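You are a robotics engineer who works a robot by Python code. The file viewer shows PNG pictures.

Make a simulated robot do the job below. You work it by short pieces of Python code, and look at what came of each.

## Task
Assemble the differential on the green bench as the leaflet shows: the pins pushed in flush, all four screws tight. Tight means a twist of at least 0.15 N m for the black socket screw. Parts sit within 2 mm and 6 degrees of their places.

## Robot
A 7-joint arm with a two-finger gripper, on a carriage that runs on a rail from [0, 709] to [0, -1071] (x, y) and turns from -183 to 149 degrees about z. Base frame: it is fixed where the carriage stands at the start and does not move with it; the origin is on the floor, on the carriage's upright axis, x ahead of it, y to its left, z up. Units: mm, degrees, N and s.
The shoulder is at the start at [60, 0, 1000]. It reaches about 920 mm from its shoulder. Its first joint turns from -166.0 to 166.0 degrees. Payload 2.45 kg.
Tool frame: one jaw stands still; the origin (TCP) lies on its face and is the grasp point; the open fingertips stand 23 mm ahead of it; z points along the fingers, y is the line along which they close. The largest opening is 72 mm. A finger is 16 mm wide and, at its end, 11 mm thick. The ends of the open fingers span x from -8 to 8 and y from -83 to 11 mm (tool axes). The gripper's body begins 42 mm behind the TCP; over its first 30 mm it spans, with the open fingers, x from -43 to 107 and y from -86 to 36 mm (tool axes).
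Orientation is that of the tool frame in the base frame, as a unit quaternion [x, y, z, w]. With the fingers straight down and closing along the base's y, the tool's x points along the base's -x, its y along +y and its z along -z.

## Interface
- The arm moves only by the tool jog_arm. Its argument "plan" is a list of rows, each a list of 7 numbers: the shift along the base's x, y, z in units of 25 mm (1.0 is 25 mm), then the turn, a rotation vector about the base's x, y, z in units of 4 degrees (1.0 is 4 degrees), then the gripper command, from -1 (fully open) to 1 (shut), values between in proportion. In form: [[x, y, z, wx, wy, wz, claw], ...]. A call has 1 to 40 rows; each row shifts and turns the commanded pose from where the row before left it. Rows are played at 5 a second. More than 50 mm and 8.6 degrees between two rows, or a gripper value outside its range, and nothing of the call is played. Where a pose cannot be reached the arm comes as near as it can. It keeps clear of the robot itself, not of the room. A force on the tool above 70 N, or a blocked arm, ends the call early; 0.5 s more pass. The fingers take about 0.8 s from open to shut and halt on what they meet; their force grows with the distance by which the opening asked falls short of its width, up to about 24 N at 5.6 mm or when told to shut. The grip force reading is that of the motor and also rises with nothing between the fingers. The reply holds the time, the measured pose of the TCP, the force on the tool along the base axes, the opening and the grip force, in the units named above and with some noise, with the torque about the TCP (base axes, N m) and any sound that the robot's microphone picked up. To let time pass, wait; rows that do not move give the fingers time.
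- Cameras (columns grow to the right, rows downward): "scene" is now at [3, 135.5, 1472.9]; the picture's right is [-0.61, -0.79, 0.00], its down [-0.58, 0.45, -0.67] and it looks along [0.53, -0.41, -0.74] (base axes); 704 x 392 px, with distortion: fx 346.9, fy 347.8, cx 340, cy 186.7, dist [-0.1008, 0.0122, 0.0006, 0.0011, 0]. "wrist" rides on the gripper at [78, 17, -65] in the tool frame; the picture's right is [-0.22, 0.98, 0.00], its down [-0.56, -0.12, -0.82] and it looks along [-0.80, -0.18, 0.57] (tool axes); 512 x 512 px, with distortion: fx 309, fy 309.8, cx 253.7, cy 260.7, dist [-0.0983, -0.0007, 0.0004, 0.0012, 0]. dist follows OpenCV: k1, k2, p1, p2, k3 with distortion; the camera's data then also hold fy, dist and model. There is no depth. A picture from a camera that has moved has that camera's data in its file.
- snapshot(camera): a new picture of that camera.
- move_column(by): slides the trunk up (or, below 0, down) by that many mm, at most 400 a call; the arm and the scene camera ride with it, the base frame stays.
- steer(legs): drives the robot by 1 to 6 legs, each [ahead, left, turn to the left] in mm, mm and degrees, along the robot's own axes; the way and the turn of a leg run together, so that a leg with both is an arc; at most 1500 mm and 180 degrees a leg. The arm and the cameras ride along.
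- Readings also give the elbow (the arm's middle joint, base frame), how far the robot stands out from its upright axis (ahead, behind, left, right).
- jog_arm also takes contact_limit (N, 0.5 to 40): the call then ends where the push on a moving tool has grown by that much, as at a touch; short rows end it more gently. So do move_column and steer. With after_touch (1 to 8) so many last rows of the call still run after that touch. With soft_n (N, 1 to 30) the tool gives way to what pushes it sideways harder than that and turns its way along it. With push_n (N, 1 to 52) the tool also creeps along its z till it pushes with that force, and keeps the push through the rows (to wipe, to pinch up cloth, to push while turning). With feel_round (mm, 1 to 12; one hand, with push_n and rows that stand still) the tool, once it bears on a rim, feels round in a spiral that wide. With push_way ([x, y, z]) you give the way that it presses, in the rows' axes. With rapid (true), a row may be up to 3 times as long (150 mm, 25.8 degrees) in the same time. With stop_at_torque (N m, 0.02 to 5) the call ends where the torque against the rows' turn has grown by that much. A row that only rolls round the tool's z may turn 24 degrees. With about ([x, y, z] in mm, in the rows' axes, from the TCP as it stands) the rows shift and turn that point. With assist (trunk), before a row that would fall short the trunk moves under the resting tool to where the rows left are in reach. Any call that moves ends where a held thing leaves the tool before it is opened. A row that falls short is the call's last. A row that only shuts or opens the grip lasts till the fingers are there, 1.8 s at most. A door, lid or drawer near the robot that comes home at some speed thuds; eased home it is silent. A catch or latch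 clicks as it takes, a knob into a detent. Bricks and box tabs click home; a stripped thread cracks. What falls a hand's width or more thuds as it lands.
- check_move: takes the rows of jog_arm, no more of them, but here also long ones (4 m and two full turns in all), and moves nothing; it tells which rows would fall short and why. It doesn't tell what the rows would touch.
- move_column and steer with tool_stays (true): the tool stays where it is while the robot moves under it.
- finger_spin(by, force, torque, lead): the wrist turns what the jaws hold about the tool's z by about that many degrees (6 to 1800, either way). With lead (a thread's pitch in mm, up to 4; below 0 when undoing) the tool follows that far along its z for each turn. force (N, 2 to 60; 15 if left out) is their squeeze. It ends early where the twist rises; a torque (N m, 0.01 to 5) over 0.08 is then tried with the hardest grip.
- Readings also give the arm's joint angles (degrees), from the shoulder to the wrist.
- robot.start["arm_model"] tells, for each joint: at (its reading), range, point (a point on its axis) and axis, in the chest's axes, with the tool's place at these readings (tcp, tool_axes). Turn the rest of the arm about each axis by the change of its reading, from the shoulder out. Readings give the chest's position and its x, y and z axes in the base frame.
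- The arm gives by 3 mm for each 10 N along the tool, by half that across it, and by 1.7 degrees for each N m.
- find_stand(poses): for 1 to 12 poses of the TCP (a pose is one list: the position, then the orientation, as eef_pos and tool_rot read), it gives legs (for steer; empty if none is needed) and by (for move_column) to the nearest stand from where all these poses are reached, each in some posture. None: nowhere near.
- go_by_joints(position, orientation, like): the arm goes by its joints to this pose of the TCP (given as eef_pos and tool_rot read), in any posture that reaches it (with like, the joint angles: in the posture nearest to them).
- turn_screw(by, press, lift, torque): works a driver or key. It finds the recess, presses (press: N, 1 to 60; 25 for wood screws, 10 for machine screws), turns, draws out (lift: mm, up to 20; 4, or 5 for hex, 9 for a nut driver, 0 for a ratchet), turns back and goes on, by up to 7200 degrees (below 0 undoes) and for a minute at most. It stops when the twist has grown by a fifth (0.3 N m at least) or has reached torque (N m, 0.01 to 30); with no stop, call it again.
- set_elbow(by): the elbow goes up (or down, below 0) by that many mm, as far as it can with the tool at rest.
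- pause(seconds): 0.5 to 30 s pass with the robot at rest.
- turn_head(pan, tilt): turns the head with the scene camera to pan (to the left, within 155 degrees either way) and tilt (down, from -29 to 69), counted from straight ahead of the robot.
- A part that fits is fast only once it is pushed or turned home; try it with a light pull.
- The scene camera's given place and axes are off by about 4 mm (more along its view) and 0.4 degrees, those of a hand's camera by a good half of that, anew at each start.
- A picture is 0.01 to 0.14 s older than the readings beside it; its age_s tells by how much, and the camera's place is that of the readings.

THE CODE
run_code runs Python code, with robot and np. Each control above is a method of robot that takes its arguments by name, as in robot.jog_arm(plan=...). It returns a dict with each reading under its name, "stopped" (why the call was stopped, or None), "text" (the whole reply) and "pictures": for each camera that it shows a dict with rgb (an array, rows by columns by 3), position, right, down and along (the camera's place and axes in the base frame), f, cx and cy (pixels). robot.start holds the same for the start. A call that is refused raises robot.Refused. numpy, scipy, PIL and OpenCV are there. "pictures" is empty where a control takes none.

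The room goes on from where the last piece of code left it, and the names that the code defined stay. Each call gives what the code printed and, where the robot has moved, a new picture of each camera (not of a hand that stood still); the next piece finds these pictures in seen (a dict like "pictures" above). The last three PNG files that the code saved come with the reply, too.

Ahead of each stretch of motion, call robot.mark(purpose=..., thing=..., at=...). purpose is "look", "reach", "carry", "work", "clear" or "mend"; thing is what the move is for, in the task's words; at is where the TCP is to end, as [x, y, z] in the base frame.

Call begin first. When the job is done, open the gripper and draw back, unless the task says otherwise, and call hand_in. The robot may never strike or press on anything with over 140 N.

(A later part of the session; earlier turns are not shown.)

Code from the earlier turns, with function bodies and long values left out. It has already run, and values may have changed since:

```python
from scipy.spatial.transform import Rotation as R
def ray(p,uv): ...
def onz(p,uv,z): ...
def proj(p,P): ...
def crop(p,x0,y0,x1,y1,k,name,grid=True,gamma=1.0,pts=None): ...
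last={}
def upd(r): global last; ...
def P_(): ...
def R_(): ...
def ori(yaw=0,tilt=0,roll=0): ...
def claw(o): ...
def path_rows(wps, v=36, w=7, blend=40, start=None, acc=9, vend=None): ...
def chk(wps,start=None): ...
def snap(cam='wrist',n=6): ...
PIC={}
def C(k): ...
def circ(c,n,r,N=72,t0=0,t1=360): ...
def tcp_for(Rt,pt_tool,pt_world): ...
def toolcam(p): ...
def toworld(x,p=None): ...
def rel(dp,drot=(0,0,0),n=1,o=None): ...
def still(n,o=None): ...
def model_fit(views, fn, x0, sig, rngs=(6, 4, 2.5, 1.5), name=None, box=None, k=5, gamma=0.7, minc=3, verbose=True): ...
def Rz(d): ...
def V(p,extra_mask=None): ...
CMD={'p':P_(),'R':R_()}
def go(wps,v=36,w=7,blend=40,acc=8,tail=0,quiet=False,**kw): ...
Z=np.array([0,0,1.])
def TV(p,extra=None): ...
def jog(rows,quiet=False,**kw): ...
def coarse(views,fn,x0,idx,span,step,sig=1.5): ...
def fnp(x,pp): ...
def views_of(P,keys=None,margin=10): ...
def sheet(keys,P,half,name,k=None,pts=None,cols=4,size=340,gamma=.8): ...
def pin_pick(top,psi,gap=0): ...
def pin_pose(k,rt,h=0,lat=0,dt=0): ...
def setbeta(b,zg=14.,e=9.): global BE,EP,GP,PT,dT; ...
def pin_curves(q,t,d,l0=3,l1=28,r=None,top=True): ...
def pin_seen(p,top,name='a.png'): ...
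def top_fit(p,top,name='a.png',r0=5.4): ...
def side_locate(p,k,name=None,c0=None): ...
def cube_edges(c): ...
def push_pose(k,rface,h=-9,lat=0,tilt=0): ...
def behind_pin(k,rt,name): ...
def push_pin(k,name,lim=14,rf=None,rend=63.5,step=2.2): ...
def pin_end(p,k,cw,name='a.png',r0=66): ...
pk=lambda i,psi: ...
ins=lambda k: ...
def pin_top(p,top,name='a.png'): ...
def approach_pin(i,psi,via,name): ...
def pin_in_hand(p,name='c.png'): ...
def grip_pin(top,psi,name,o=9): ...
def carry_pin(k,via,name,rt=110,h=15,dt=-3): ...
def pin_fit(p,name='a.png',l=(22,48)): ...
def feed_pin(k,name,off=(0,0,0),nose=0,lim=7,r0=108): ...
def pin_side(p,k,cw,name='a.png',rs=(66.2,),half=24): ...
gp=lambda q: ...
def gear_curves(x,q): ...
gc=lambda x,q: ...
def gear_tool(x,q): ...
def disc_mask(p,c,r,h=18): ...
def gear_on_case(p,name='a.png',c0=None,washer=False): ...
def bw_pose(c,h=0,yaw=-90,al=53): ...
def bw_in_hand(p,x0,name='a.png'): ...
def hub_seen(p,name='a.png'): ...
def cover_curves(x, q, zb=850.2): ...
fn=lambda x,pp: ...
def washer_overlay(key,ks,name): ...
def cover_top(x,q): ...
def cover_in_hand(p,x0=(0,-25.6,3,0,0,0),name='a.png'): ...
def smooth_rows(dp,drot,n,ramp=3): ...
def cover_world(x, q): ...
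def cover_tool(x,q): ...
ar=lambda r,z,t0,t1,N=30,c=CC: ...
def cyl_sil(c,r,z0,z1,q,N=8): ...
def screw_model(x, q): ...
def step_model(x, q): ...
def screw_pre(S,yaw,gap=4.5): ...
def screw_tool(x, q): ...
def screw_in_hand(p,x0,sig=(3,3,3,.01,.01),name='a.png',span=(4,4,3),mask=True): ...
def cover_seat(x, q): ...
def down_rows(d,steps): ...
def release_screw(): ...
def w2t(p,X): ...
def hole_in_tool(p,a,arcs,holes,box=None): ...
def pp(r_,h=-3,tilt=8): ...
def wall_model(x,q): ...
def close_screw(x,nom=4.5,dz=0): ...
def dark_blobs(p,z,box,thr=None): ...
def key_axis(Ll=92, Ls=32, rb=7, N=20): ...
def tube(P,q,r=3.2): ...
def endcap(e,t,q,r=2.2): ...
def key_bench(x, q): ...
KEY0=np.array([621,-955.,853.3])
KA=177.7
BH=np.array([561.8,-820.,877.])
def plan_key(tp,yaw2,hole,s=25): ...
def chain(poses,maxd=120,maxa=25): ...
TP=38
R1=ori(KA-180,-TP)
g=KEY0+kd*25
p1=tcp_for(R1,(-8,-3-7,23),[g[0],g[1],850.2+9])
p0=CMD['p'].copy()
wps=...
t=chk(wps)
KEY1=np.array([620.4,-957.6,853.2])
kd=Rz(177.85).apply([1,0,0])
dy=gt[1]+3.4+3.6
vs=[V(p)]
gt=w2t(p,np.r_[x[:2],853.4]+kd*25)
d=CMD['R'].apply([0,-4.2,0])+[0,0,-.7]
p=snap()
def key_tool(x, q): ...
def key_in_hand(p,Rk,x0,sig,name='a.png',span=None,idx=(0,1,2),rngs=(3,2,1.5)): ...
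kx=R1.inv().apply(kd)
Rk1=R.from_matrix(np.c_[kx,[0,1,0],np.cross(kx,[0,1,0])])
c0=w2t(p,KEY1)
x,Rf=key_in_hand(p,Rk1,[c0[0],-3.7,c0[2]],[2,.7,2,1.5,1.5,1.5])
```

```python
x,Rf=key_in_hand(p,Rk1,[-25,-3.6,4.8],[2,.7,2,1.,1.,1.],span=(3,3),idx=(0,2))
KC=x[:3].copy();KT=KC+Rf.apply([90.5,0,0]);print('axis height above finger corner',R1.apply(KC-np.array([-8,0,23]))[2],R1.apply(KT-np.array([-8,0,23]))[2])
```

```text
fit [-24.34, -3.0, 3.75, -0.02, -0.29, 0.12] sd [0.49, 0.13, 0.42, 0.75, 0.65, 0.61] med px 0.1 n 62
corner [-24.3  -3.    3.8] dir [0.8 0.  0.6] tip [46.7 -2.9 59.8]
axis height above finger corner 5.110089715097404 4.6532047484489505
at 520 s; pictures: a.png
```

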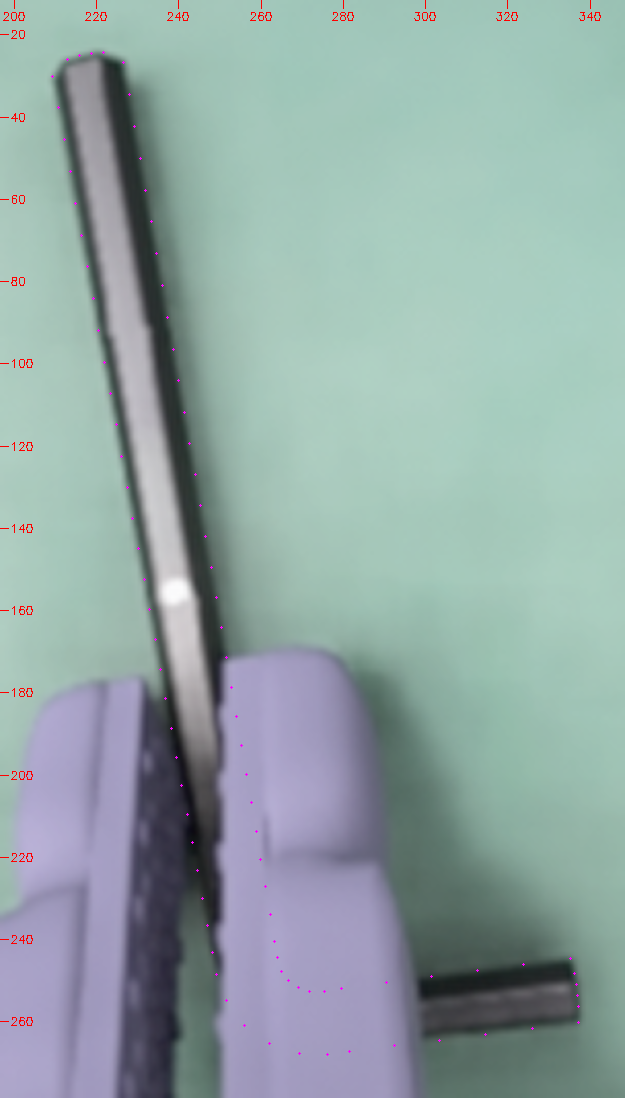

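```python
KT=np.array([46.4,-3.2,60.7]);KC=KT-90.5*kx
print(onz(C('w144'),[122,269],877),onz(C('w144'),[47,261],877),onz(C('w152'),[48,184],877),onz(C('w152'),[94,298],877),onz(C('w152'),[158.5,305.5],877))
bo=np.array([500,-651.]);bu=np.array([62,-169.]);bu/=np.linalg.norm(bu);bv=np.array([bu[1],-bu[0]])
def blockd(P):
    P=np.atleast_2d(P);a=(P[:,:2]-bo)@bu;b=(P[:,:2]-bo)@bv
    return np.sqrt(np.maximum(np.maximum(-32-a,a-212),0)**2+np.maximum(np.maximum(-22-b,b-82),0)**2+np.maximum(P[:,2]-877,0)**2)
for c in([590.,-843],[494,-877],[411,-650]): print((np.array(c)-bo)@bu,(np.array(c)-bo)@bv)
BODY=np.array([[x_,y_,z_] for x_ in(-43,0,43) for y_ in(-86,-40,0,36) for z_ in(-42,-72)]+[[x_,y_,z_] for x_ in(75,107) for y_ in(-10,15,36) for z_ in(-42,-72,-100)]+[[50*np.cos(a),50*np.sin(a),z_] for a in np.arange(0,6.28,.52) for z_ in(-100,-180)])
R2=ori(-2.3,90-TP);t0=CMD['p']+CMD['R'].apply(KT)
W=[(t0+[0,0,22],-TP),(t0+[6,22,55],-18),(np.array([552,-870,918]),20),(BH+[0,-6,26],48),(BH+[0,0,14],90-TP),(BH+[0,0,4],90-TP)]
wps=[(tcp_for(ori(-2.3,a),KT,t),ori(-2.3,a),0) for t,a in W];wps[-1]=wps[-1]+(10,)
rows,o=path_rows(wps,24,7,14,(CMD['p'],CMD['R']),7)
pp_,RR=CMD['p'].copy(),CMD['R']
for w in rows:
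    pp_=pp_+np.array(w[:3])*25;RR=R.from_rotvec(np.radians(np.array(w[3:6])*4))*RR;B=RR.apply(BODY)+pp_;t=RR.apply(KT)+pp_
    print(np.round(t),round(B[:,2].min()-850),round(blockd(B).min()),round(blockd(t).min()),end=' | ')
print(len(rows),robot.check_move(plan=rows)['text'])
```

```text
[ 591.4 -839.1  877. ] [ 499.7 -875.4  877. ] [ 418.8 -650.9  877. ] [ 498.6 -872.5  877. ] [ 593.2 -839.6  877. ]
211.25036711283562 -18.365249649601207
210.10601096407038 83.47133733663269
-31.59200688363038 83.21024637065227
[ 530. -953.  862.] 38 92 82 | [ 530. -952.  875.] 53 98 81 | [ 531. -946.  887.] 77 105 76 | [ 533. -938.  898.] 104 115 72 | [ 536. -930.  908.] 128 127 69 | [ 537. -919.  909.] 143 131 62 | [ 540. -908.  909.] 156 135 54 | [ 542. -897.  911.] 160 133 48 | [ 546. -886.  913.] 154 127 44 | [ 550. -875.  916.] 147 121 42 | [ 553. -864.  915.] 134 109 38 | [ 556. -853.  910.] 117 92 33 | [ 558. -842.  906.] 101 76 29 | [ 561. -832.  904.] 85 60 27 | [ 562. -823.  898.] 68 43 21 | [ 562. -820.  888.] 53 29 11 | [ 562. -820.  881.] 46 23 4 | 17 every row is in reach
at 520 s; pictures: scene, wrist
```

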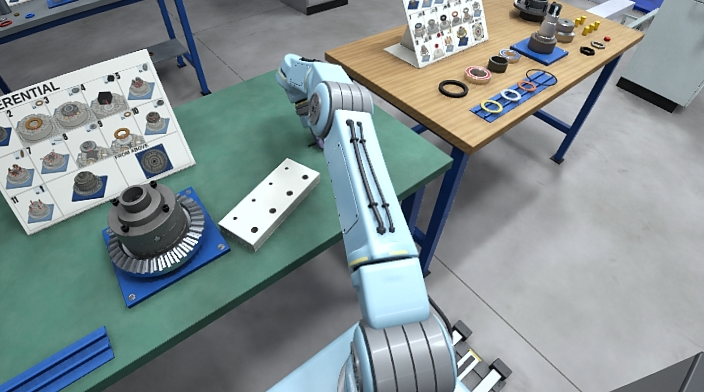

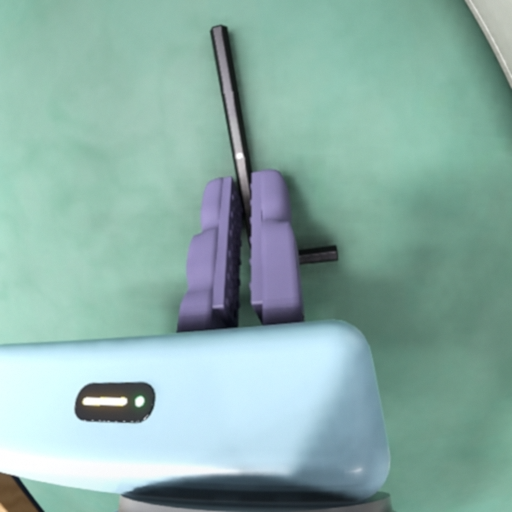

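```python
Y2=14;R2=ori(Y2,90-TP)
yws=[-2.3,0,6,12,Y2,Y2]
wps=[(tcp_for(ori(y_,a),KT,t),ori(y_,a),0) for (t,a),y_ in zip(W,yws)];wps[-1]=wps[-1]+(10,)
B=R2.apply(BODY)+wps[-1][0]-[0,0,26];print(blockd(B).min(),B[:,2].min())
rows,o=path_rows(wps,24,7,14,(CMD['p'],CMD['R']),7);t=robot.check_move(plan=rows+rel((0,0,-26),o=0))['text'];print(t)
if 'every row' in t:
    robot.mark(purpose='carry',thing='hex key',at=wps[-1][0].tolist())
    r=jog(rows)
    p=snap();PIC['w157']=p
    x,Rf=key_in_hand(p,Rk1,KC,[1,.7,1,2.,2.,2.],span=(1,1),idx=(0,2))
    q=V(p);u=proj(q,BH);crop(q,u[0]-45,u[1]-35,u[0]+45,u[1]+55,10,'b.png',gamma=1,pts=proj(q,circ(BH,Z,4.35,24)))
```

```text
22.190766583282777 870.4749818473778
every row is in reach
t 523.8 pos [542.6, -819.2, 951.3] z [0.767, 0.185, -0.615] y [-0.237, 0.971, -0.003] F [0.4, -0.2, -0.6] T [-0.01, 0.02, 0.01] open 7.4 gf 23.9 stop None
   q [48.9, 29.7, 30.6, 130.2, -36.0, -28.5, 13.0] elbow [225.5, -859.6, 1336.6] sound None
   meas-cmd [ 0.3  2.4 -3.6] [-0.2 -0.1 -0.3]
fit [-24.18, -3.08, 5.0, -0.12, -1.22, -0.04] sd [0.52, 0.11, 0.4, 1.4, 0.73, 1.18] med px 0.14 n 58
corner [-24.2  -3.1   5. ] dir [ 0.8 -0.   0.6] tip [45.9 -3.1 62.2]
at 524 s; pictures: scene, wrist, a.png, b.png
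```

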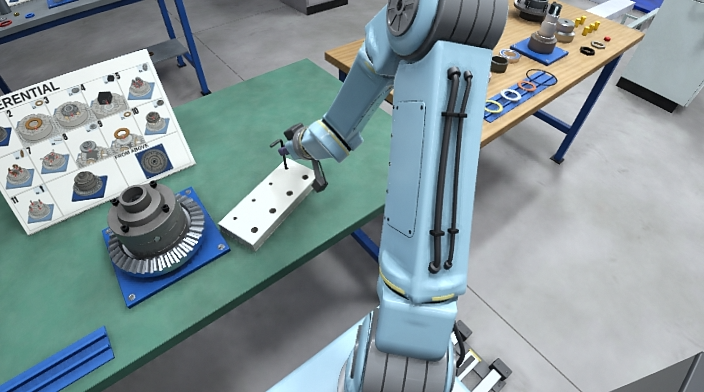

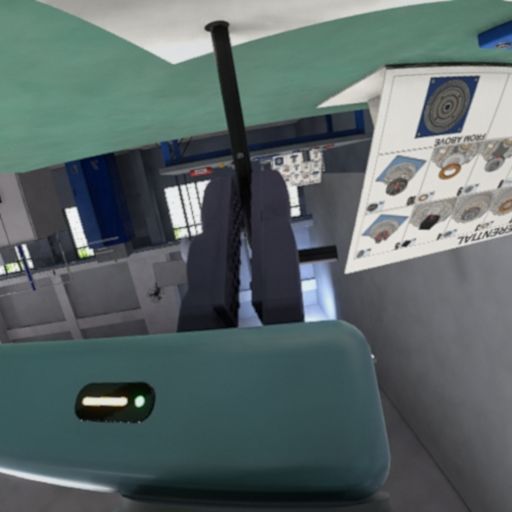

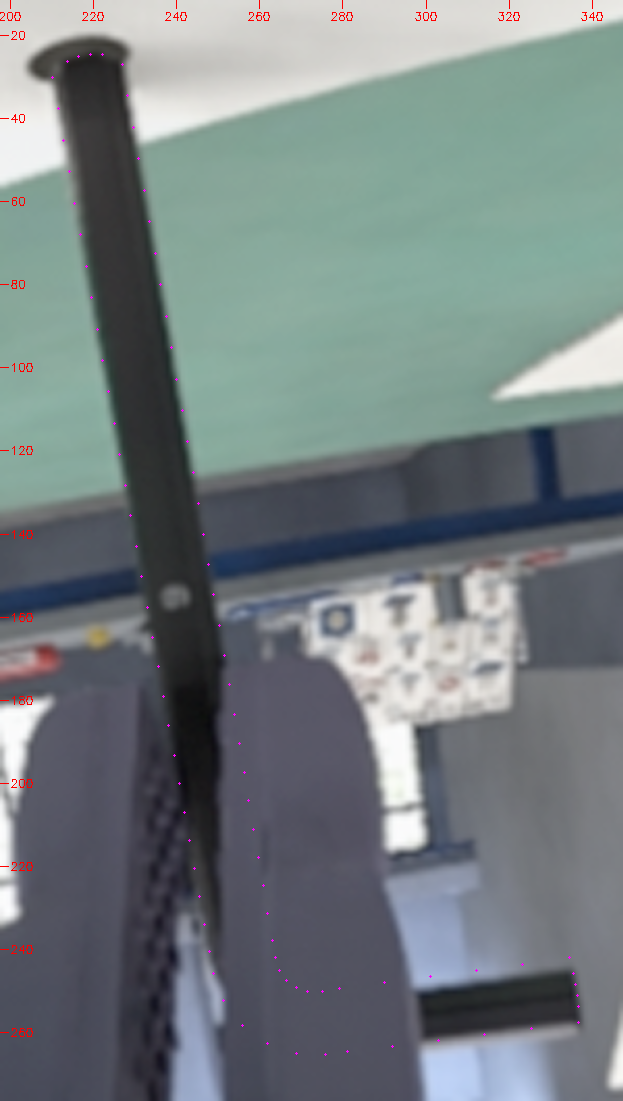

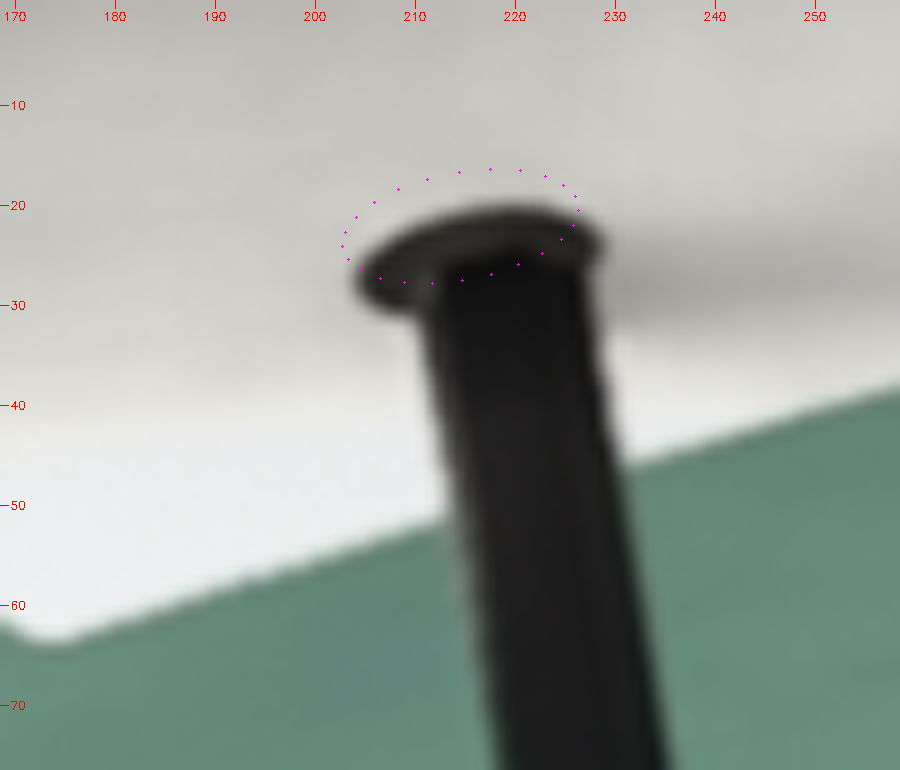

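```python
CMD['p']=CMD['p']+[.4,1.3,-2.5]
print(toworld(KT)-BH, onz(V(p),[216.5,25.5],877)-BH)
d=np.array([.3,-.2,0])
robot.mark(purpose='carry',thing='hex key',at=(CMD['p']+d+[0,0,-22]).tolist())
r=jog(down_rows(d,[.3,1.2,1.5,2,3,3.5,3.5,3,2.5,2,2,2,2]),contact_limit=2.5)
p=snap();PIC['w158']=p
print(toworld(KT)-BH)
crop(p,160,0,300,140,7,'b.png',gamma=1)
```

```text
[0.4 2.1 0.4] [2.9 0.7 0. ]
t 525.0 pos [542.4, -819.6, 951.2] z [0.766, 0.185, -0.616] y [-0.237, 0.971, -0.003] F [0.4, -0.4, -0.6] T [-0.02, 0.03, 0.03] open 7.4 gf 23.7 stop stopped in row 3: the force on the tool changed by as much as was asked; the commanded pose now lies on the row's line, as far along as the tool got
   q [49.0, 29.7, 30.6, 130.2, -36.1, -28.4, 13.0] elbow [225.5, -859.6, 1336.6] sound None
   meas-cmd [-0.6  0.9  0. ] [-0.2 -0.  -0.3]
[0.1 1.6 0.3]
at 525 s; pictures: scene, wrist, b.png
```

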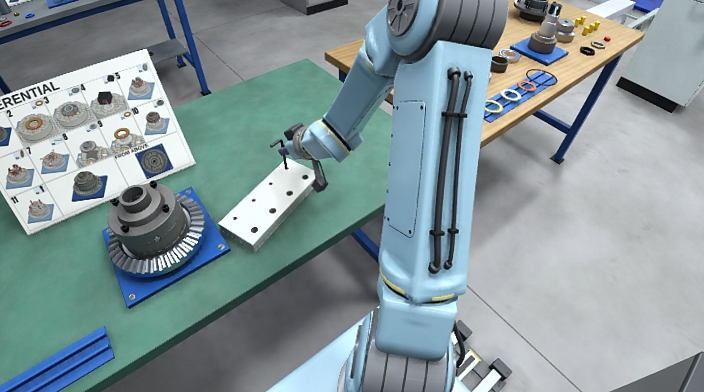

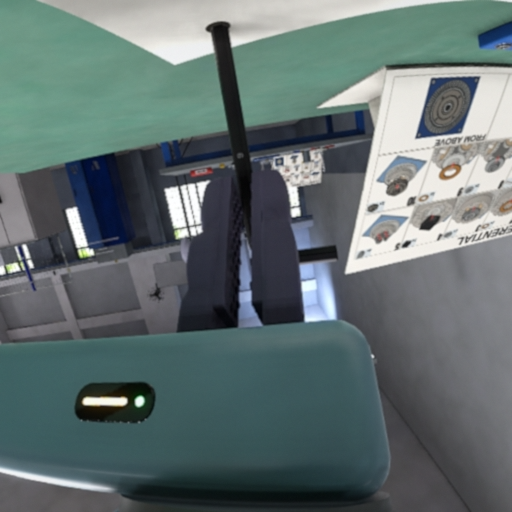

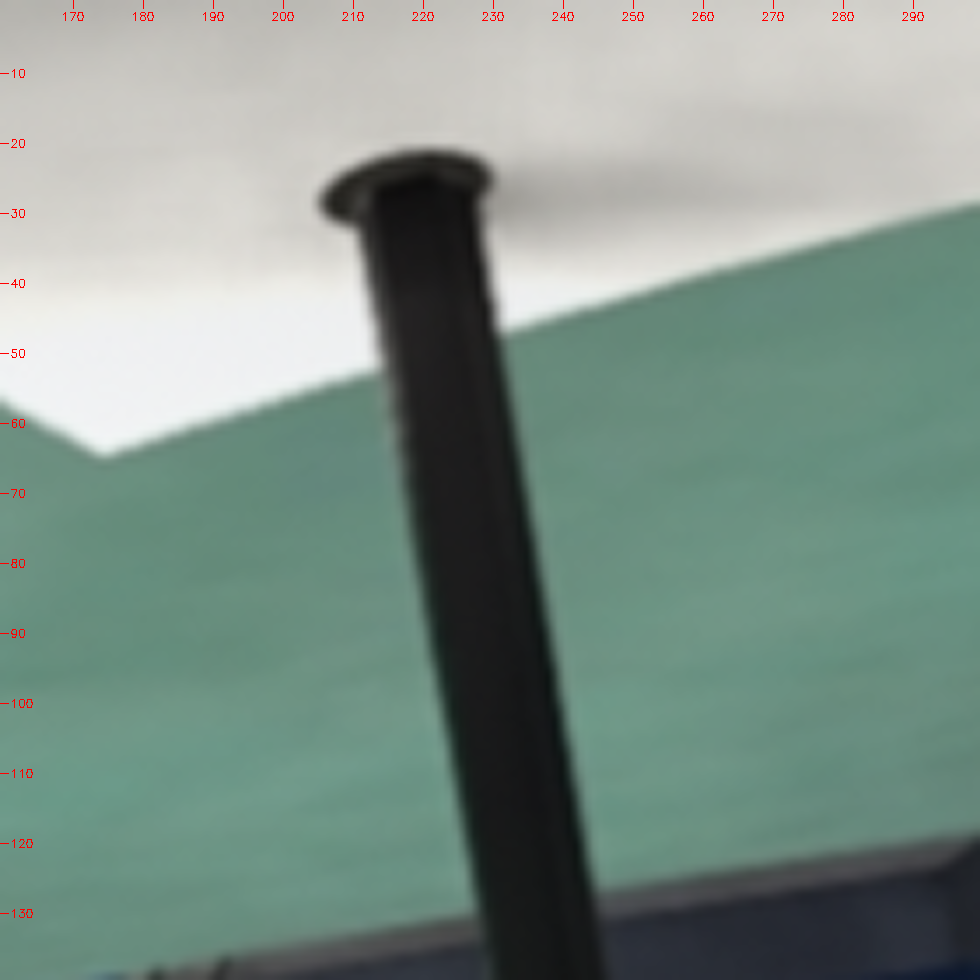

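```python
d=Rz(Y2).apply([-1.9,-.1,0])
robot.mark(purpose='carry',thing='hex key',at=(CMD['p']+d+[0,0,-22]).tolist())
r=jog(rel(d+[0,0,1.2],o=0)+down_rows([0,0,0],[.3,1.2,1.5,2,3,3.5,3.5,3,2.5,2,2,2,2]),contact_limit=2.5)
p=snap();PIC['w159']=p
print(toworld(KT)-BH)
crop(p,160,0,300,140,7,'b.png',gamma=1)
```

```text
t 528.4 pos [541.8, -823.0, 927.7] z [0.766, 0.185, -0.616] y [-0.237, 0.971, -0.003] F [-0.7, 0.2, 0.0] T [0.01, -0.02, -0.01] open 7.4 gf 24.3 stop stopped in row 14: the force on the tool changed by as much as was asked; the commanded pose now lies on the row's line, as far along as the tool got
   q [46.6, 32.6, 27.3, 131.0, -31.9, -32.5, 9.4] elbow [241.0, -869.9, 1325.5] sound None
   meas-cmd [ 0.6 -2.   0. ] [-0.2 -0.  -0.3]
[ -0.5  -1.8 -23.2]
at 528 s; pictures: scene, wrist, b.png
```

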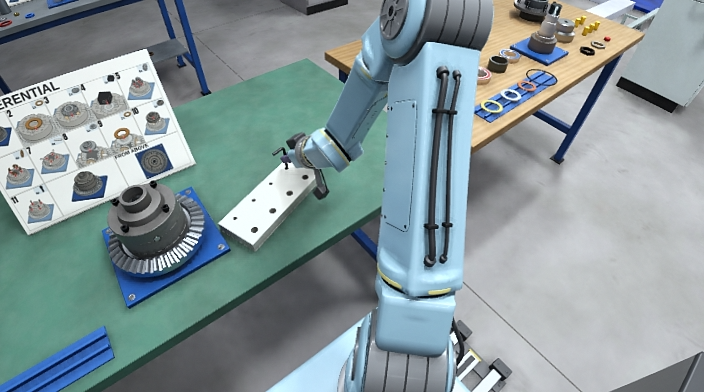

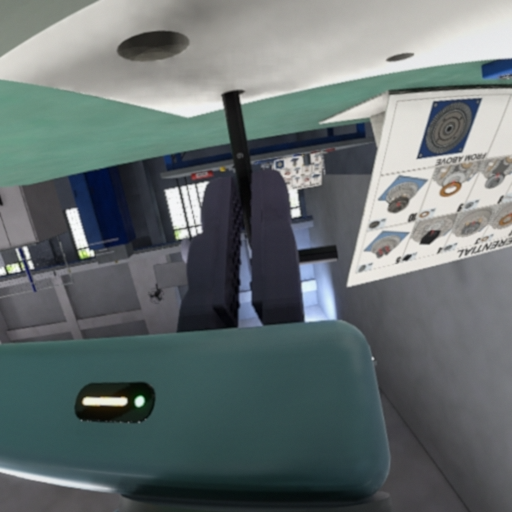

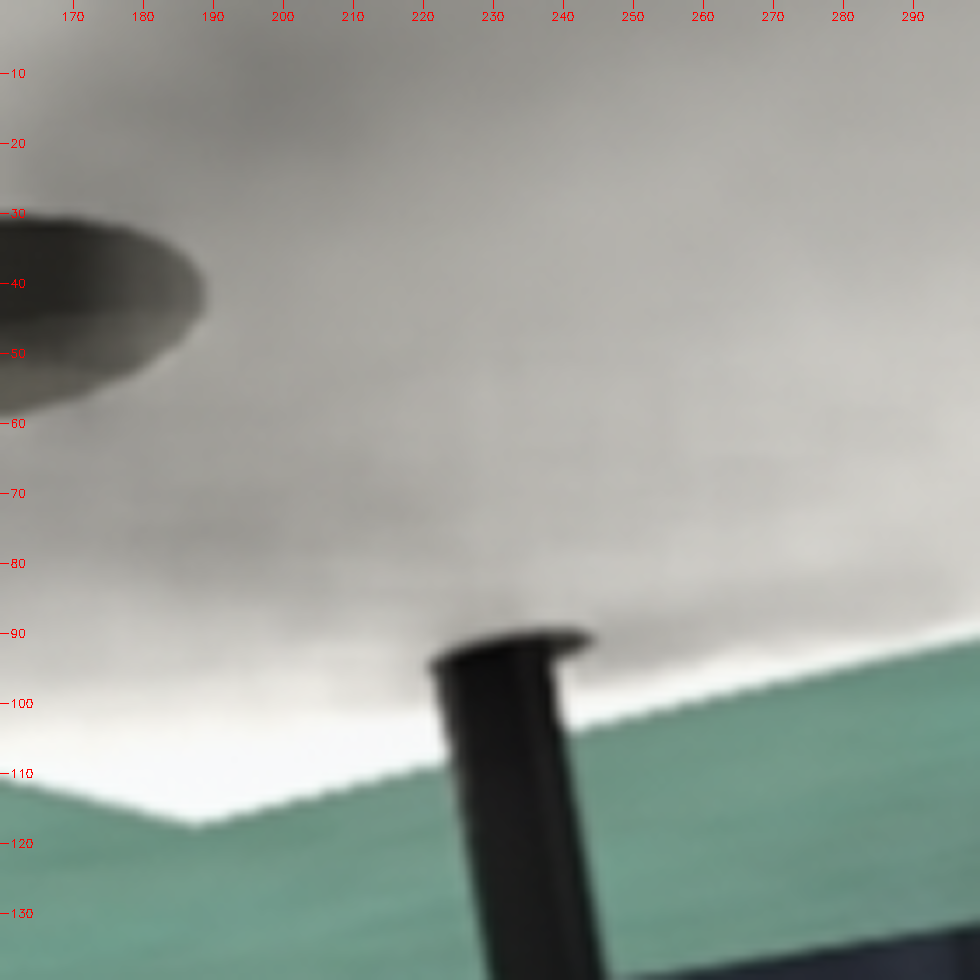

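```python
CMD['p']=CMD['p']+[.2,-.5,0]
KR=(CMD['p'].copy(),CMD['R'])
yt=CMD['R'].apply([0,1,0]);zt=CMD['R'].apply([0,0,1])
robot.mark(purpose='clear',thing='hex key',at=(CMD['p']+yt*10-zt*32).tolist())
r=jog(still(1,13)+rel(yt*3,o=19)+rel(yt*4-zt*2,o=25)+rel(yt*3-zt*10,o=28)+rel(-zt*12,o=28)+rel(-zt*8,o=28))
p=snap();PIC['w160']=p;ps=snap('scene');PIC['s160']=ps
u=proj(ps,BH);crop(ps,u[0]-35,u[1]-45,u[0]+35,u[1]+20,12,'b.png')
```

```text
t 530.3 pos [515.1, -818.0, 948.9] z [0.765, 0.186, -0.616] y [-0.239, 0.971, -0.004] F [0.7, 0.6, 0.9] T [-0.01, -0.01, -0.02] open 27.6 gf 0.1 stop None
   q [50.1, 27.7, 29.6, 135.4, -34.3, -32.7, 12.2] elbow [213.7, -853.4, 1349.2] sound None
   meas-cmd [ 0.6 -0.1  1.5] [-0.2 -0.  -0.2]
at 530 s; pictures: scene, wrist, b.png
```

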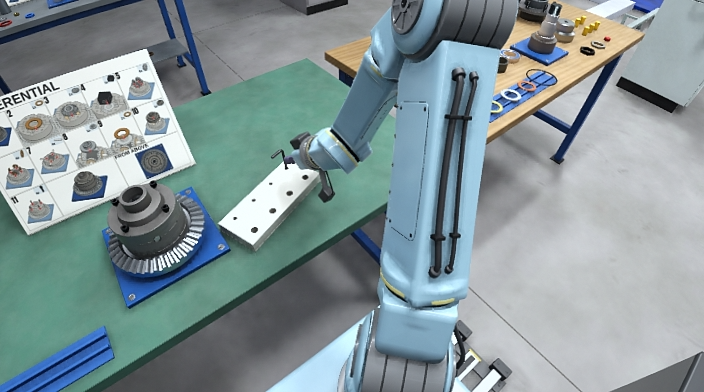

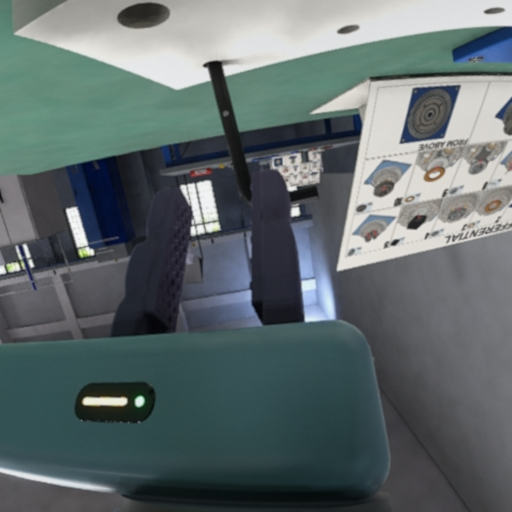

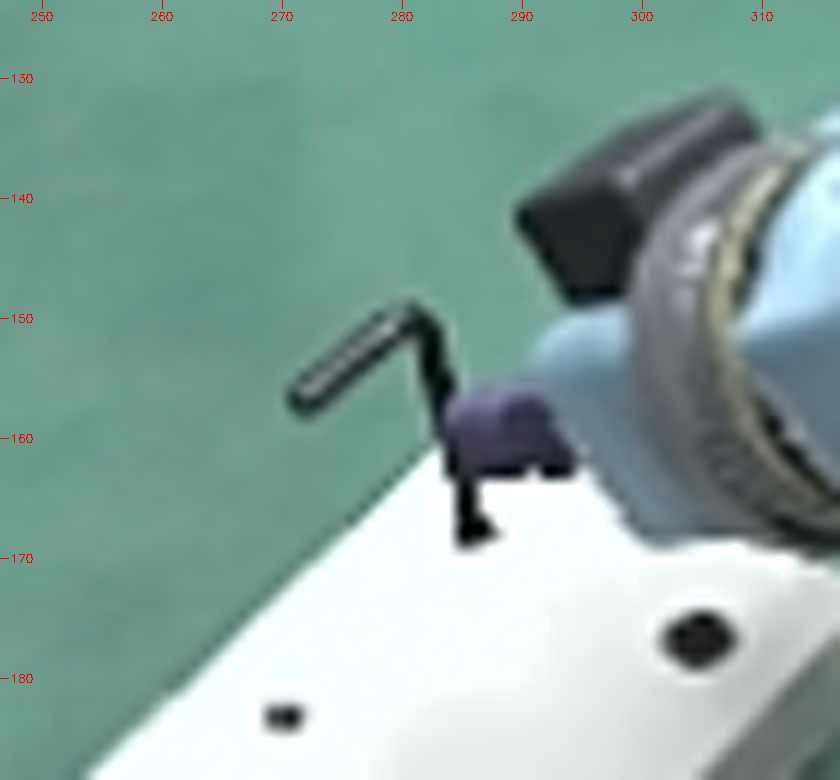

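```python
def key_stand_pose(x):
    # x: mouth point x,y ; lean along short arm (deg), lean across (deg), yaw of short arm, depth
    s=Rz(x[4]).apply([1,0,0]);n=np.cross(Z,s)
    Rl_=R.from_rotvec(n*np.radians(x[2])+s*np.radians(x[3]))
    up=Rl_.apply(Z);sa=Rl_.apply(s);m=np.array([x[0],x[1],877.]);corner=m+up*(90.5-x[5])
    return corner,R.from_matrix(np.c_[-up,sa,np.cross(-up,sa)])
def key_stand(x,q):
    corner,Rk=key_stand_pose(x);A=key_axis(90.5-x[5]-3,31.9,7,22);P=Rk.apply(A)+corner
    if q['rgb'].shape[0]!=512: P=P+np.array(x[6:9])
    return tube(P,q,3.15)+[endcap(P[0],Rk.apply([0,1,0]),q)]
qw=V(p);qs=V(ps)
hs=onz(qs,[286.1,167.9],877);hw=onz(qw,[213,63.6],877);print(hs,hw)
qs['mask']=np.zeros((392,704),bool);qs['mask'][154:165,282:300]=True
x0=[BH[0],BH[1]+1.,6,0,104,23.2]+list(hs-BH)
x=coarse([qw],key_stand,x0,[1,2],(3,4),.5,sig=1.)
x=model_fit([qw,qs],key_stand,x,[1.,2,4,4,10,1,.7,.7,.7],rngs=(3,2,1.5),name='a.png',k=7)
crop(qs,255,135,305,180,16,'b.png',pts=np.vstack([proj(qs,c) for c,_ in key_stand(x,qs)]))
KS=x.copy();corner,Rk=key_stand_pose(x);print(corner,Rk.as_matrix())
```

```text
[ 564.4 -820.4  877. ] [ 565.4 -818.9  877. ]
fit [561.49, -818.91, 4.97, -2.85, 102.62, 23.11, 2.21, -0.48, -0.35] sd [0.86, 0.12, 0.24, 1.03, 2.47, 0.24, 0.63, 0.43, 0.62] med px 0.22 n 96
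[ 556.9 -813.9  944.1] [[ 0.1 -0.2  1. ]
 [-0.1  1.   0.2]
 [-1.  -0.1  0. ]]
at 530 s; pictures: a.png, b.png
```

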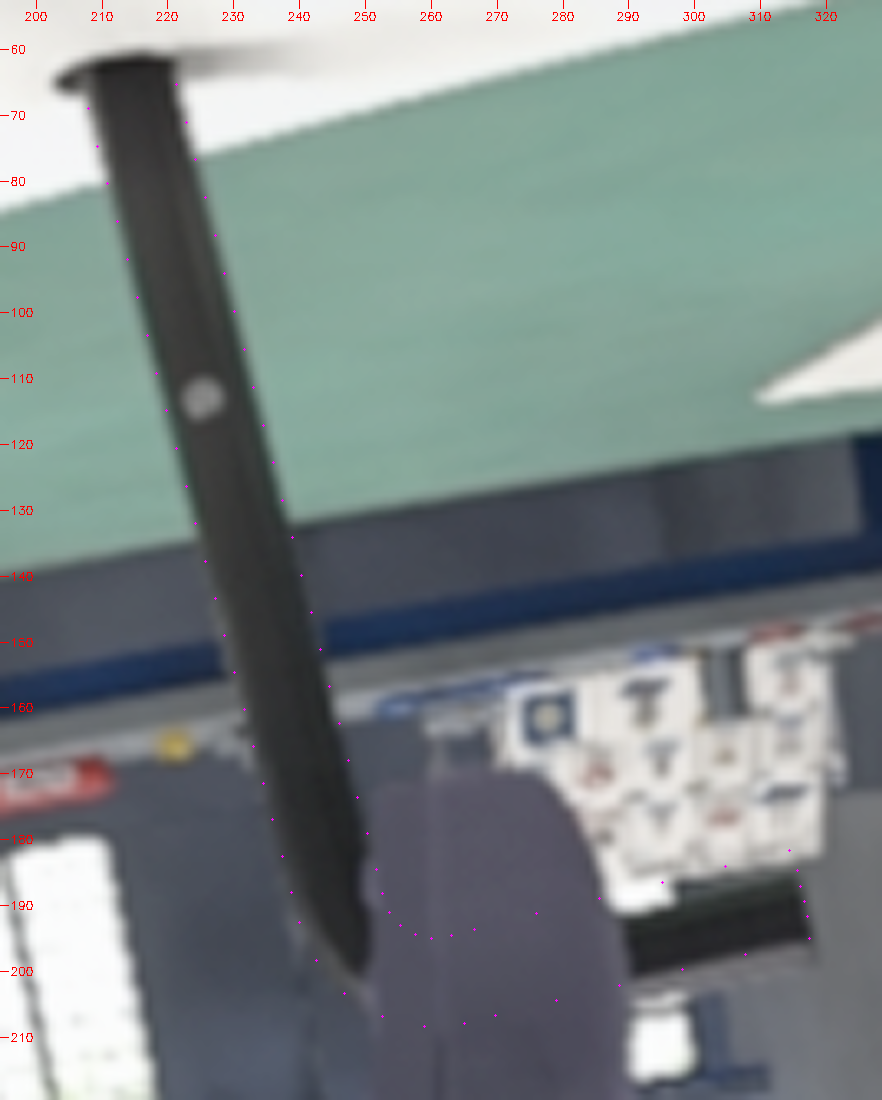

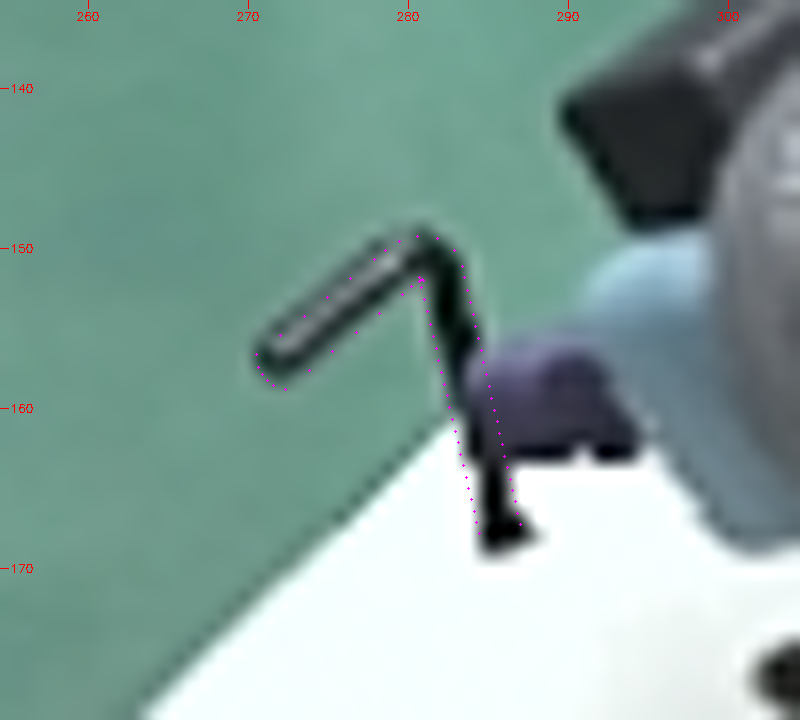

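```python
t_=toolcam(p)
for uv in[(253,305),(253,172)]:
    d_=ray(t_,uv);d_=d_[1] if isinstance(d_,tuple) else d_
    s_=(8-t_['position'][0])/d_[0];print(t_['position']+d_*s_)
KS2=KS.copy();KS2[3]=-2.0;KS2[0]+=.4
corner,Rk=key_stand_pose(KS2);M=Rk.as_matrix();zk=M[:,0];xk=-M[:,1]
R3=R.from_matrix(np.c_[xk,np.cross(zk,xk),zk]);print(R3.as_matrix(),corner)
p3=tcp_for(R3,(1.0,-3-10,-11),corner);print(p3)
p0=CMD['p'].copy()
Rm=R.from_rotvec((R3*CMD['R'].inv()).as_rotvec()*.35)*CMD['R']
wps=[(p0+[2,0,42],Rm,27),(p3-zk*58,R3,26),(p3-zk*25,R3,26),(p3,R3,26,14)]
rows,o=path_rows(wps,24,7.5,18,(CMD['p'],CMD['R']),7)
KP=Rk.apply(key_axis(66,31.9,7,22))+corner
pp_,RR=CMD['p'].copy(),CMD['R']
def fingd(Pt,o):
    d=[]
    for y0,y1 in((0,14),(-o-14,-o)):
        d.append(np.sqrt(np.maximum(abs(Pt[:,0])-8,0)**2+np.maximum(np.maximum(y0-Pt[:,1],Pt[:,1]-y1),0)**2+np.maximum(Pt[:,2]-23,0)**2).min()-3.4)
    return min(d)
for w in rows:
    pp_=pp_+np.array(w[:3])*25;RR=R.from_rotvec(np.radians(np.array(w[3:6])*4))*RR;B=RR.apply(BODY)+pp_
    print(round(fingd(RR.inv().apply(KP-pp_),26)),round(blockd(B).min()),end=' | ')
t=robot.check_move(plan=rows)['text'];print(len(rows),t)
```

```text
[  8.    1.5 -32.6]
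[ 8.   1.5 22.1]
[[ 0.2 -1.   0.1]
 [-1.  -0.2 -0.1]
 [ 0.1 -0.  -1. ]] [ 558.3 -813.7  944.1]
[ 546.  -816.5  932.6]
17 56 | 18 63 | 20 74 | 24 84 | 29 95 | 34 105 | 34 112 | 32 116 | 30 122 | 29 128 | 27 134 | 26 140 | 25 147 | 25 151 | 21 147 | 10 126 | 10 112 | 10 99 | 10 92 | 19 every row is in reach
at 530 s; pictures: scene, wrist
```

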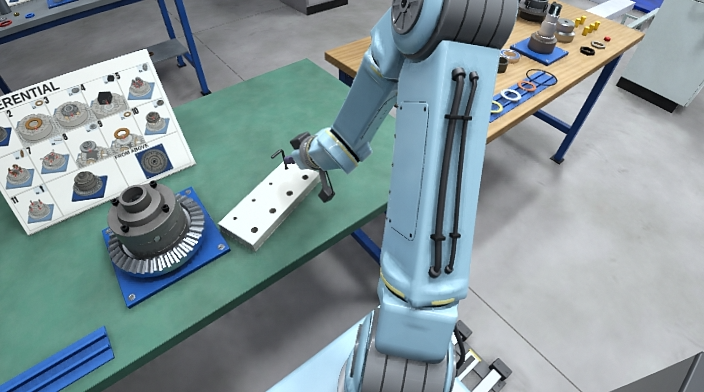

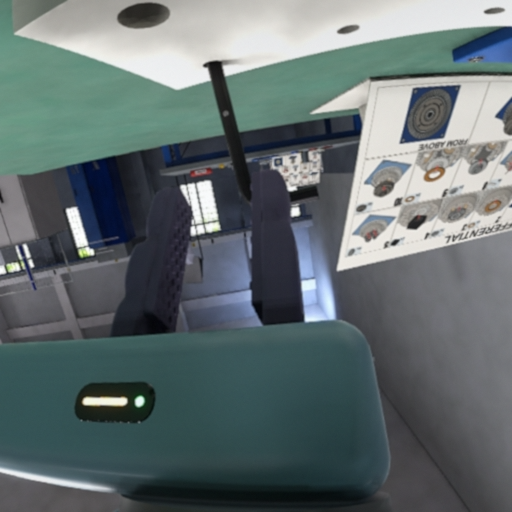

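```python
p3=tcp_for(R3,(1.0,-3-10,-17),corner)
wps=[(p0+[2,0,42],Rm,27),(p3-zk*64,R3,26),(p3-zk*28,R3,26),(p3,R3,26,14)]
robot.mark(purpose='reach',thing='hex key',at=p3.tolist())
r=go(wps,v=24,w=7.5,blend=18,acc=7)
p=snap();PIC['w161']=p
q=V(p)
x=coarse([q],key_stand,KS2,[0,3,4],(3,3,6),.5,sig=1.)
x=model_fit([q],key_stand,x,[2,1,.4,3,5,.4,1,1,1],rngs=(3,2,1.5),name='a.png',k=5)
c2,Rk2=key_stand_pose(x);print(w2t(p,c2),[np.round(w2t(p,c2+Rk2.apply(v))-w2t(p,c2),3) for v in np.eye(3)[:2]*100])
```

```text
t 534.9 pos [547.5, -816.9, 928.3] z [0.055, -0.078, -0.995] y [-0.975, -0.218, -0.037] F [0.4, -1.0, 0.0] T [0.01, 0.01, -0.01] open 26.8 gf 0.0 stop None
   q [-5.1, 33.7, -24.0, 106.9, -152.9, -44.7, 62.4] elbow [313.0, -691.6, 1319.8] sound None
   meas-cmd [1.2 0.  1.7] [-0.  -0.2 -0.1]
fit [561.54, -818.68, 5.05, -1.01, 101.01, 23.05, 2.21, -0.48, -0.35] sd [0.14, 0.59, 0.37, 0.24, 0.71, 0.31, 1.0, 1.0, 1.0] med px 0.24 n 66
[  1.1 -12.9 -16.9] [array([  0.1,   2. , 100. ]), array([-100. ,   -2.8,    0.2])]
at 535 s; pictures: scene, wrist, a.png
```

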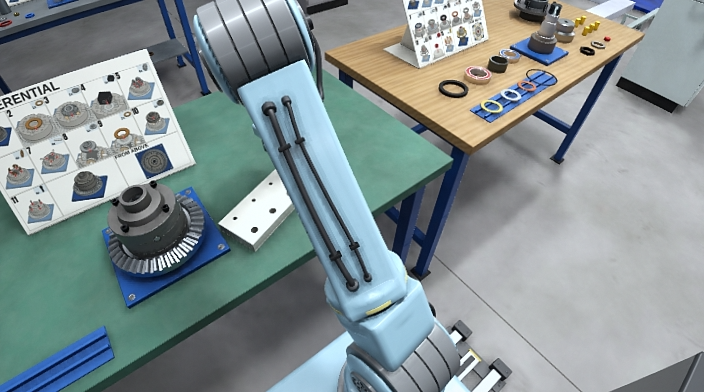

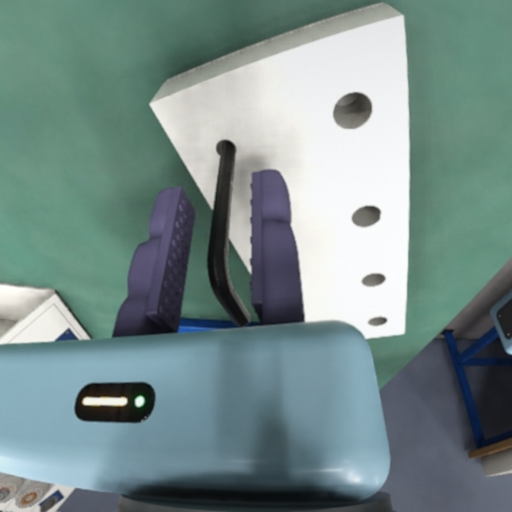

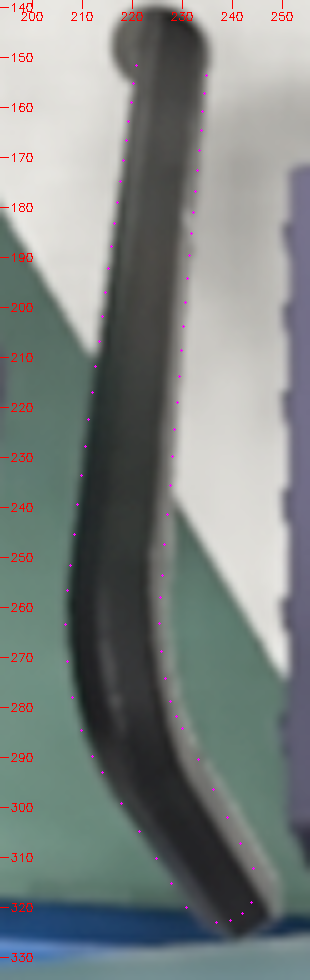

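```python
d=CMD['R'].apply([0,-9.0,0])+[-.4,0,-.5]
robot.mark(purpose='reach',thing='hex key',at=(CMD['p']+d).tolist())
r=jog(rel(d*.35,o=20)+rel(d*.4,o=14)+rel(d*.25,o=9.5)+still(1,5)+still(2,0))
p=snap();PIC['w162']=p
Rk3=R.from_matrix(np.c_[[0,0,1],[-1,0,0],np.cross([0,0,1],[-1,0,0])])
def key_tool2(x,q):
    Rk=R.from_rotvec(np.radians(x[3:6]))*Rk3;A=key_axis(q.get('vis',90.5),31.9,7,30);P=Rk.apply(A)+np.array(x[:3])
    cs=tube(P,q,3.05)
    if 'vis' not in q: cs.append(endcap(P[-1],Rk.apply([1,0,0]),q))
    return cs
print(toworld([1,-3,73.5]))
crop(p,190,110,310,335,5,'a.png',gamma=.7)
print(last["joints allow a turn about the tool's z of"])
```

```text
t 541.9 pos [554.1, -815.1, 927.7] z [0.057, -0.076, -0.995] y [-0.975, -0.217, -0.039] F [0.5, -1.3, 0.9] T [0.03, -0.04, -0.03] open 5.7 gf 4.0 stop None
   q [-8.7, 35.4, -28.9, 105.3, -147.7, -46.7, 59.6] elbow [321.8, -679.2, 1313.2] sound None
   meas-cmd [-0.6 -0.2  1.3] [ 0.1 -0.2 -0.2]
[ 561.4 -821.   854.7]
[130.0, -240.0]
at 542 s; pictures: scene, wrist, a.png
```

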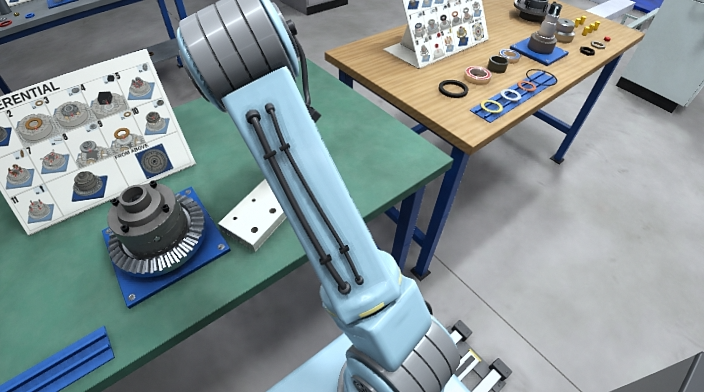

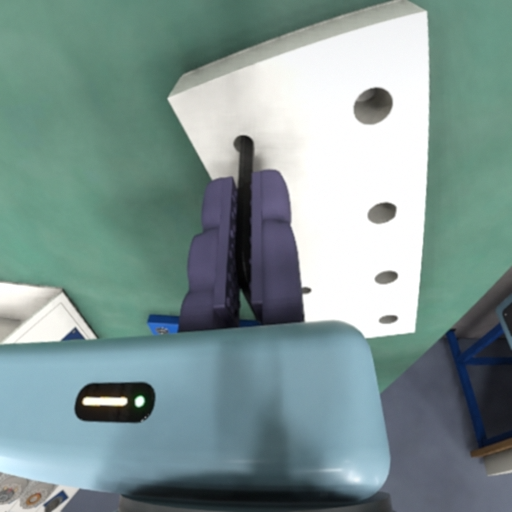

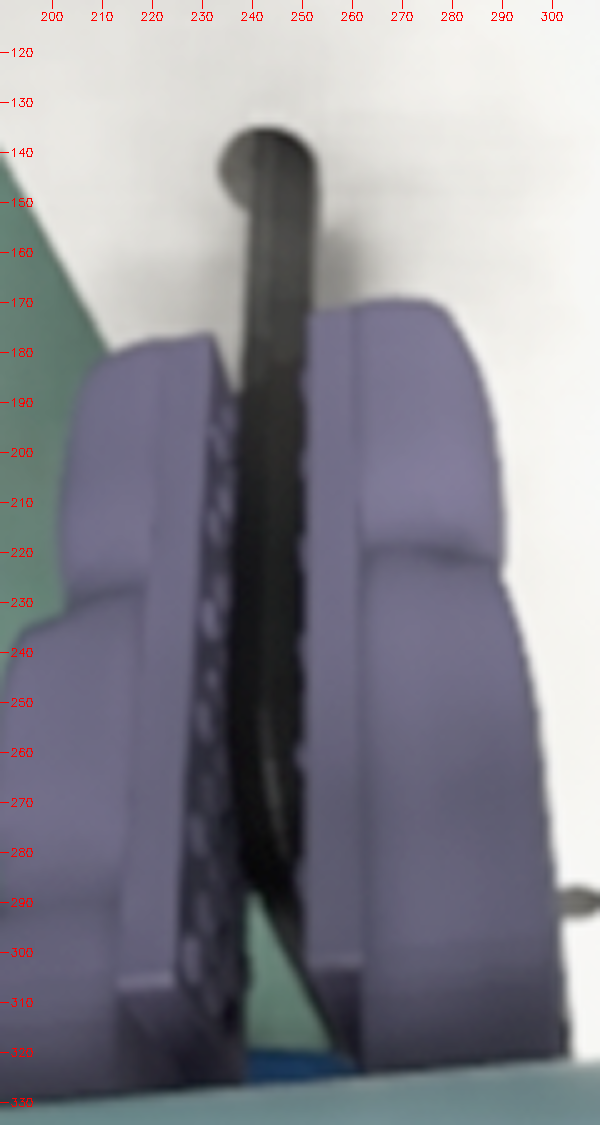

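```python
print(last['text'])
r=upd(robot.pause(seconds=.5));print(r['text'])
```

```text
time: 541.9
eef_pos: [554.1, -815.1, 927.7]
tool_rot: [0.779, -0.626, 0.046, 0.012]
ft_force: [0.5, -1.3, 0.9]
mean force: [0.21, -0.17, 1.3]
torque: [0.03, -0.04, -0.03]
opening: 5.7
grasp_force: 4.0
joint angles: [-8.7, 35.4, -28.9, 105.3, -147.7, -46.7, 59.6]
elbow: [321.8, -679.2, 1313.2]
joints allow a turn about the tool's z of: [130.0, -240.0]
trunk travel left (down, up): [-484.0, 106.0]
robot x, y, heading: [-1.7, -700.5, 0.1]
stands out: [634.0, 228.0, 1619.0, 582.0]
chest position: [-1.0, -699.6, 1000.6]
chest axes: [[1.0, 0.0002, 0.0], [-0.0002, 1.0, 0.0], [0.0, 0.0, 1.0]]
head pan, tilt: [-37.9, 47.7]
time: 542.4
eef_pos: [554.1, -815.1, 927.7]
tool_rot: [0.779, -0.626, 0.046, 0.012]
ft_force: [-0.1, -0.2, 0.9]
mean force: [0.07, 0.03, 1.39]
torque: [-0.04, -0.01, 0.01]
opening: 5.7
grasp_force: 4.5
joint angles: [-8.7, 35.4, -28.9, 105.3, -147.7, -46.7, 59.6]
elbow: [321.8, -679.2, 1313.2]
trunk travel left (down, up): [-484.0, 106.0]
robot x, y, heading: [-1.7, -700.5, 0.1]
stands out: [634.0, 228.0, 1619.0, 582.0]
chest position: [-1.0, -699.6, 1000.6]
chest axes: [[1.0, 0.0002, 0.0001], [-0.0002, 1.0, 0.0], [-0.0001, 0.0, 1.0]]
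head pan, tilt: [-37.9, 47.7]
at 542 s; pictures: scene, wrist
```

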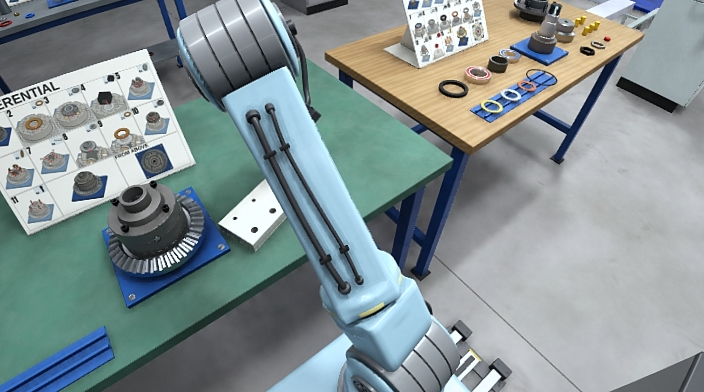

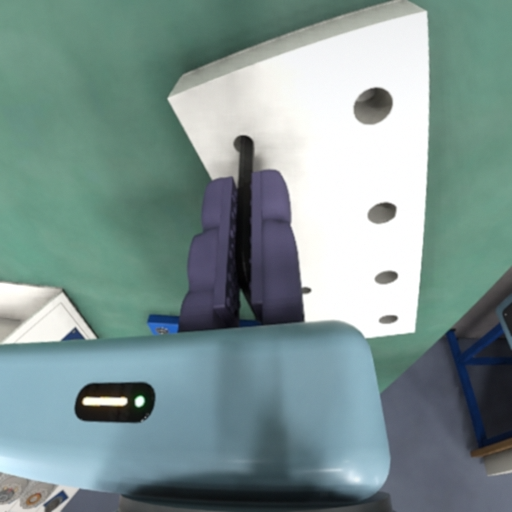

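```python
print(claw(0),claw(5),still(2,0))
robot.mark(purpose='reach',thing='hex key',at=CMD['p'].tolist())
r=jog(still(1,0))
```

```text
1.0 0.8611111111111112 [[0.0, 0.0, 0.0, 0.0, 0.0, 0.0, 1.0], [0.0, 0.0, 0.0, 0.0, 0.0, 0.0, 1.0]]
t 542.7 pos [554.1, -815.1, 927.7] z [0.057, -0.076, -0.995] y [-0.975, -0.217, -0.039] F [-0.4, -0.2, 1.4] T [0.0, -0.04, -0.03] open 5.7 gf 4.2 stop None
   q [-8.7, 35.4, -28.9, 105.3, -147.7, -46.7, 59.6] elbow [321.8, -679.2, 1313.2] sound None
   meas-cmd [-0.6 -0.2  1.3] [ 0.1 -0.2 -0.2]
at 543 s; pictures: scene, wrist
```

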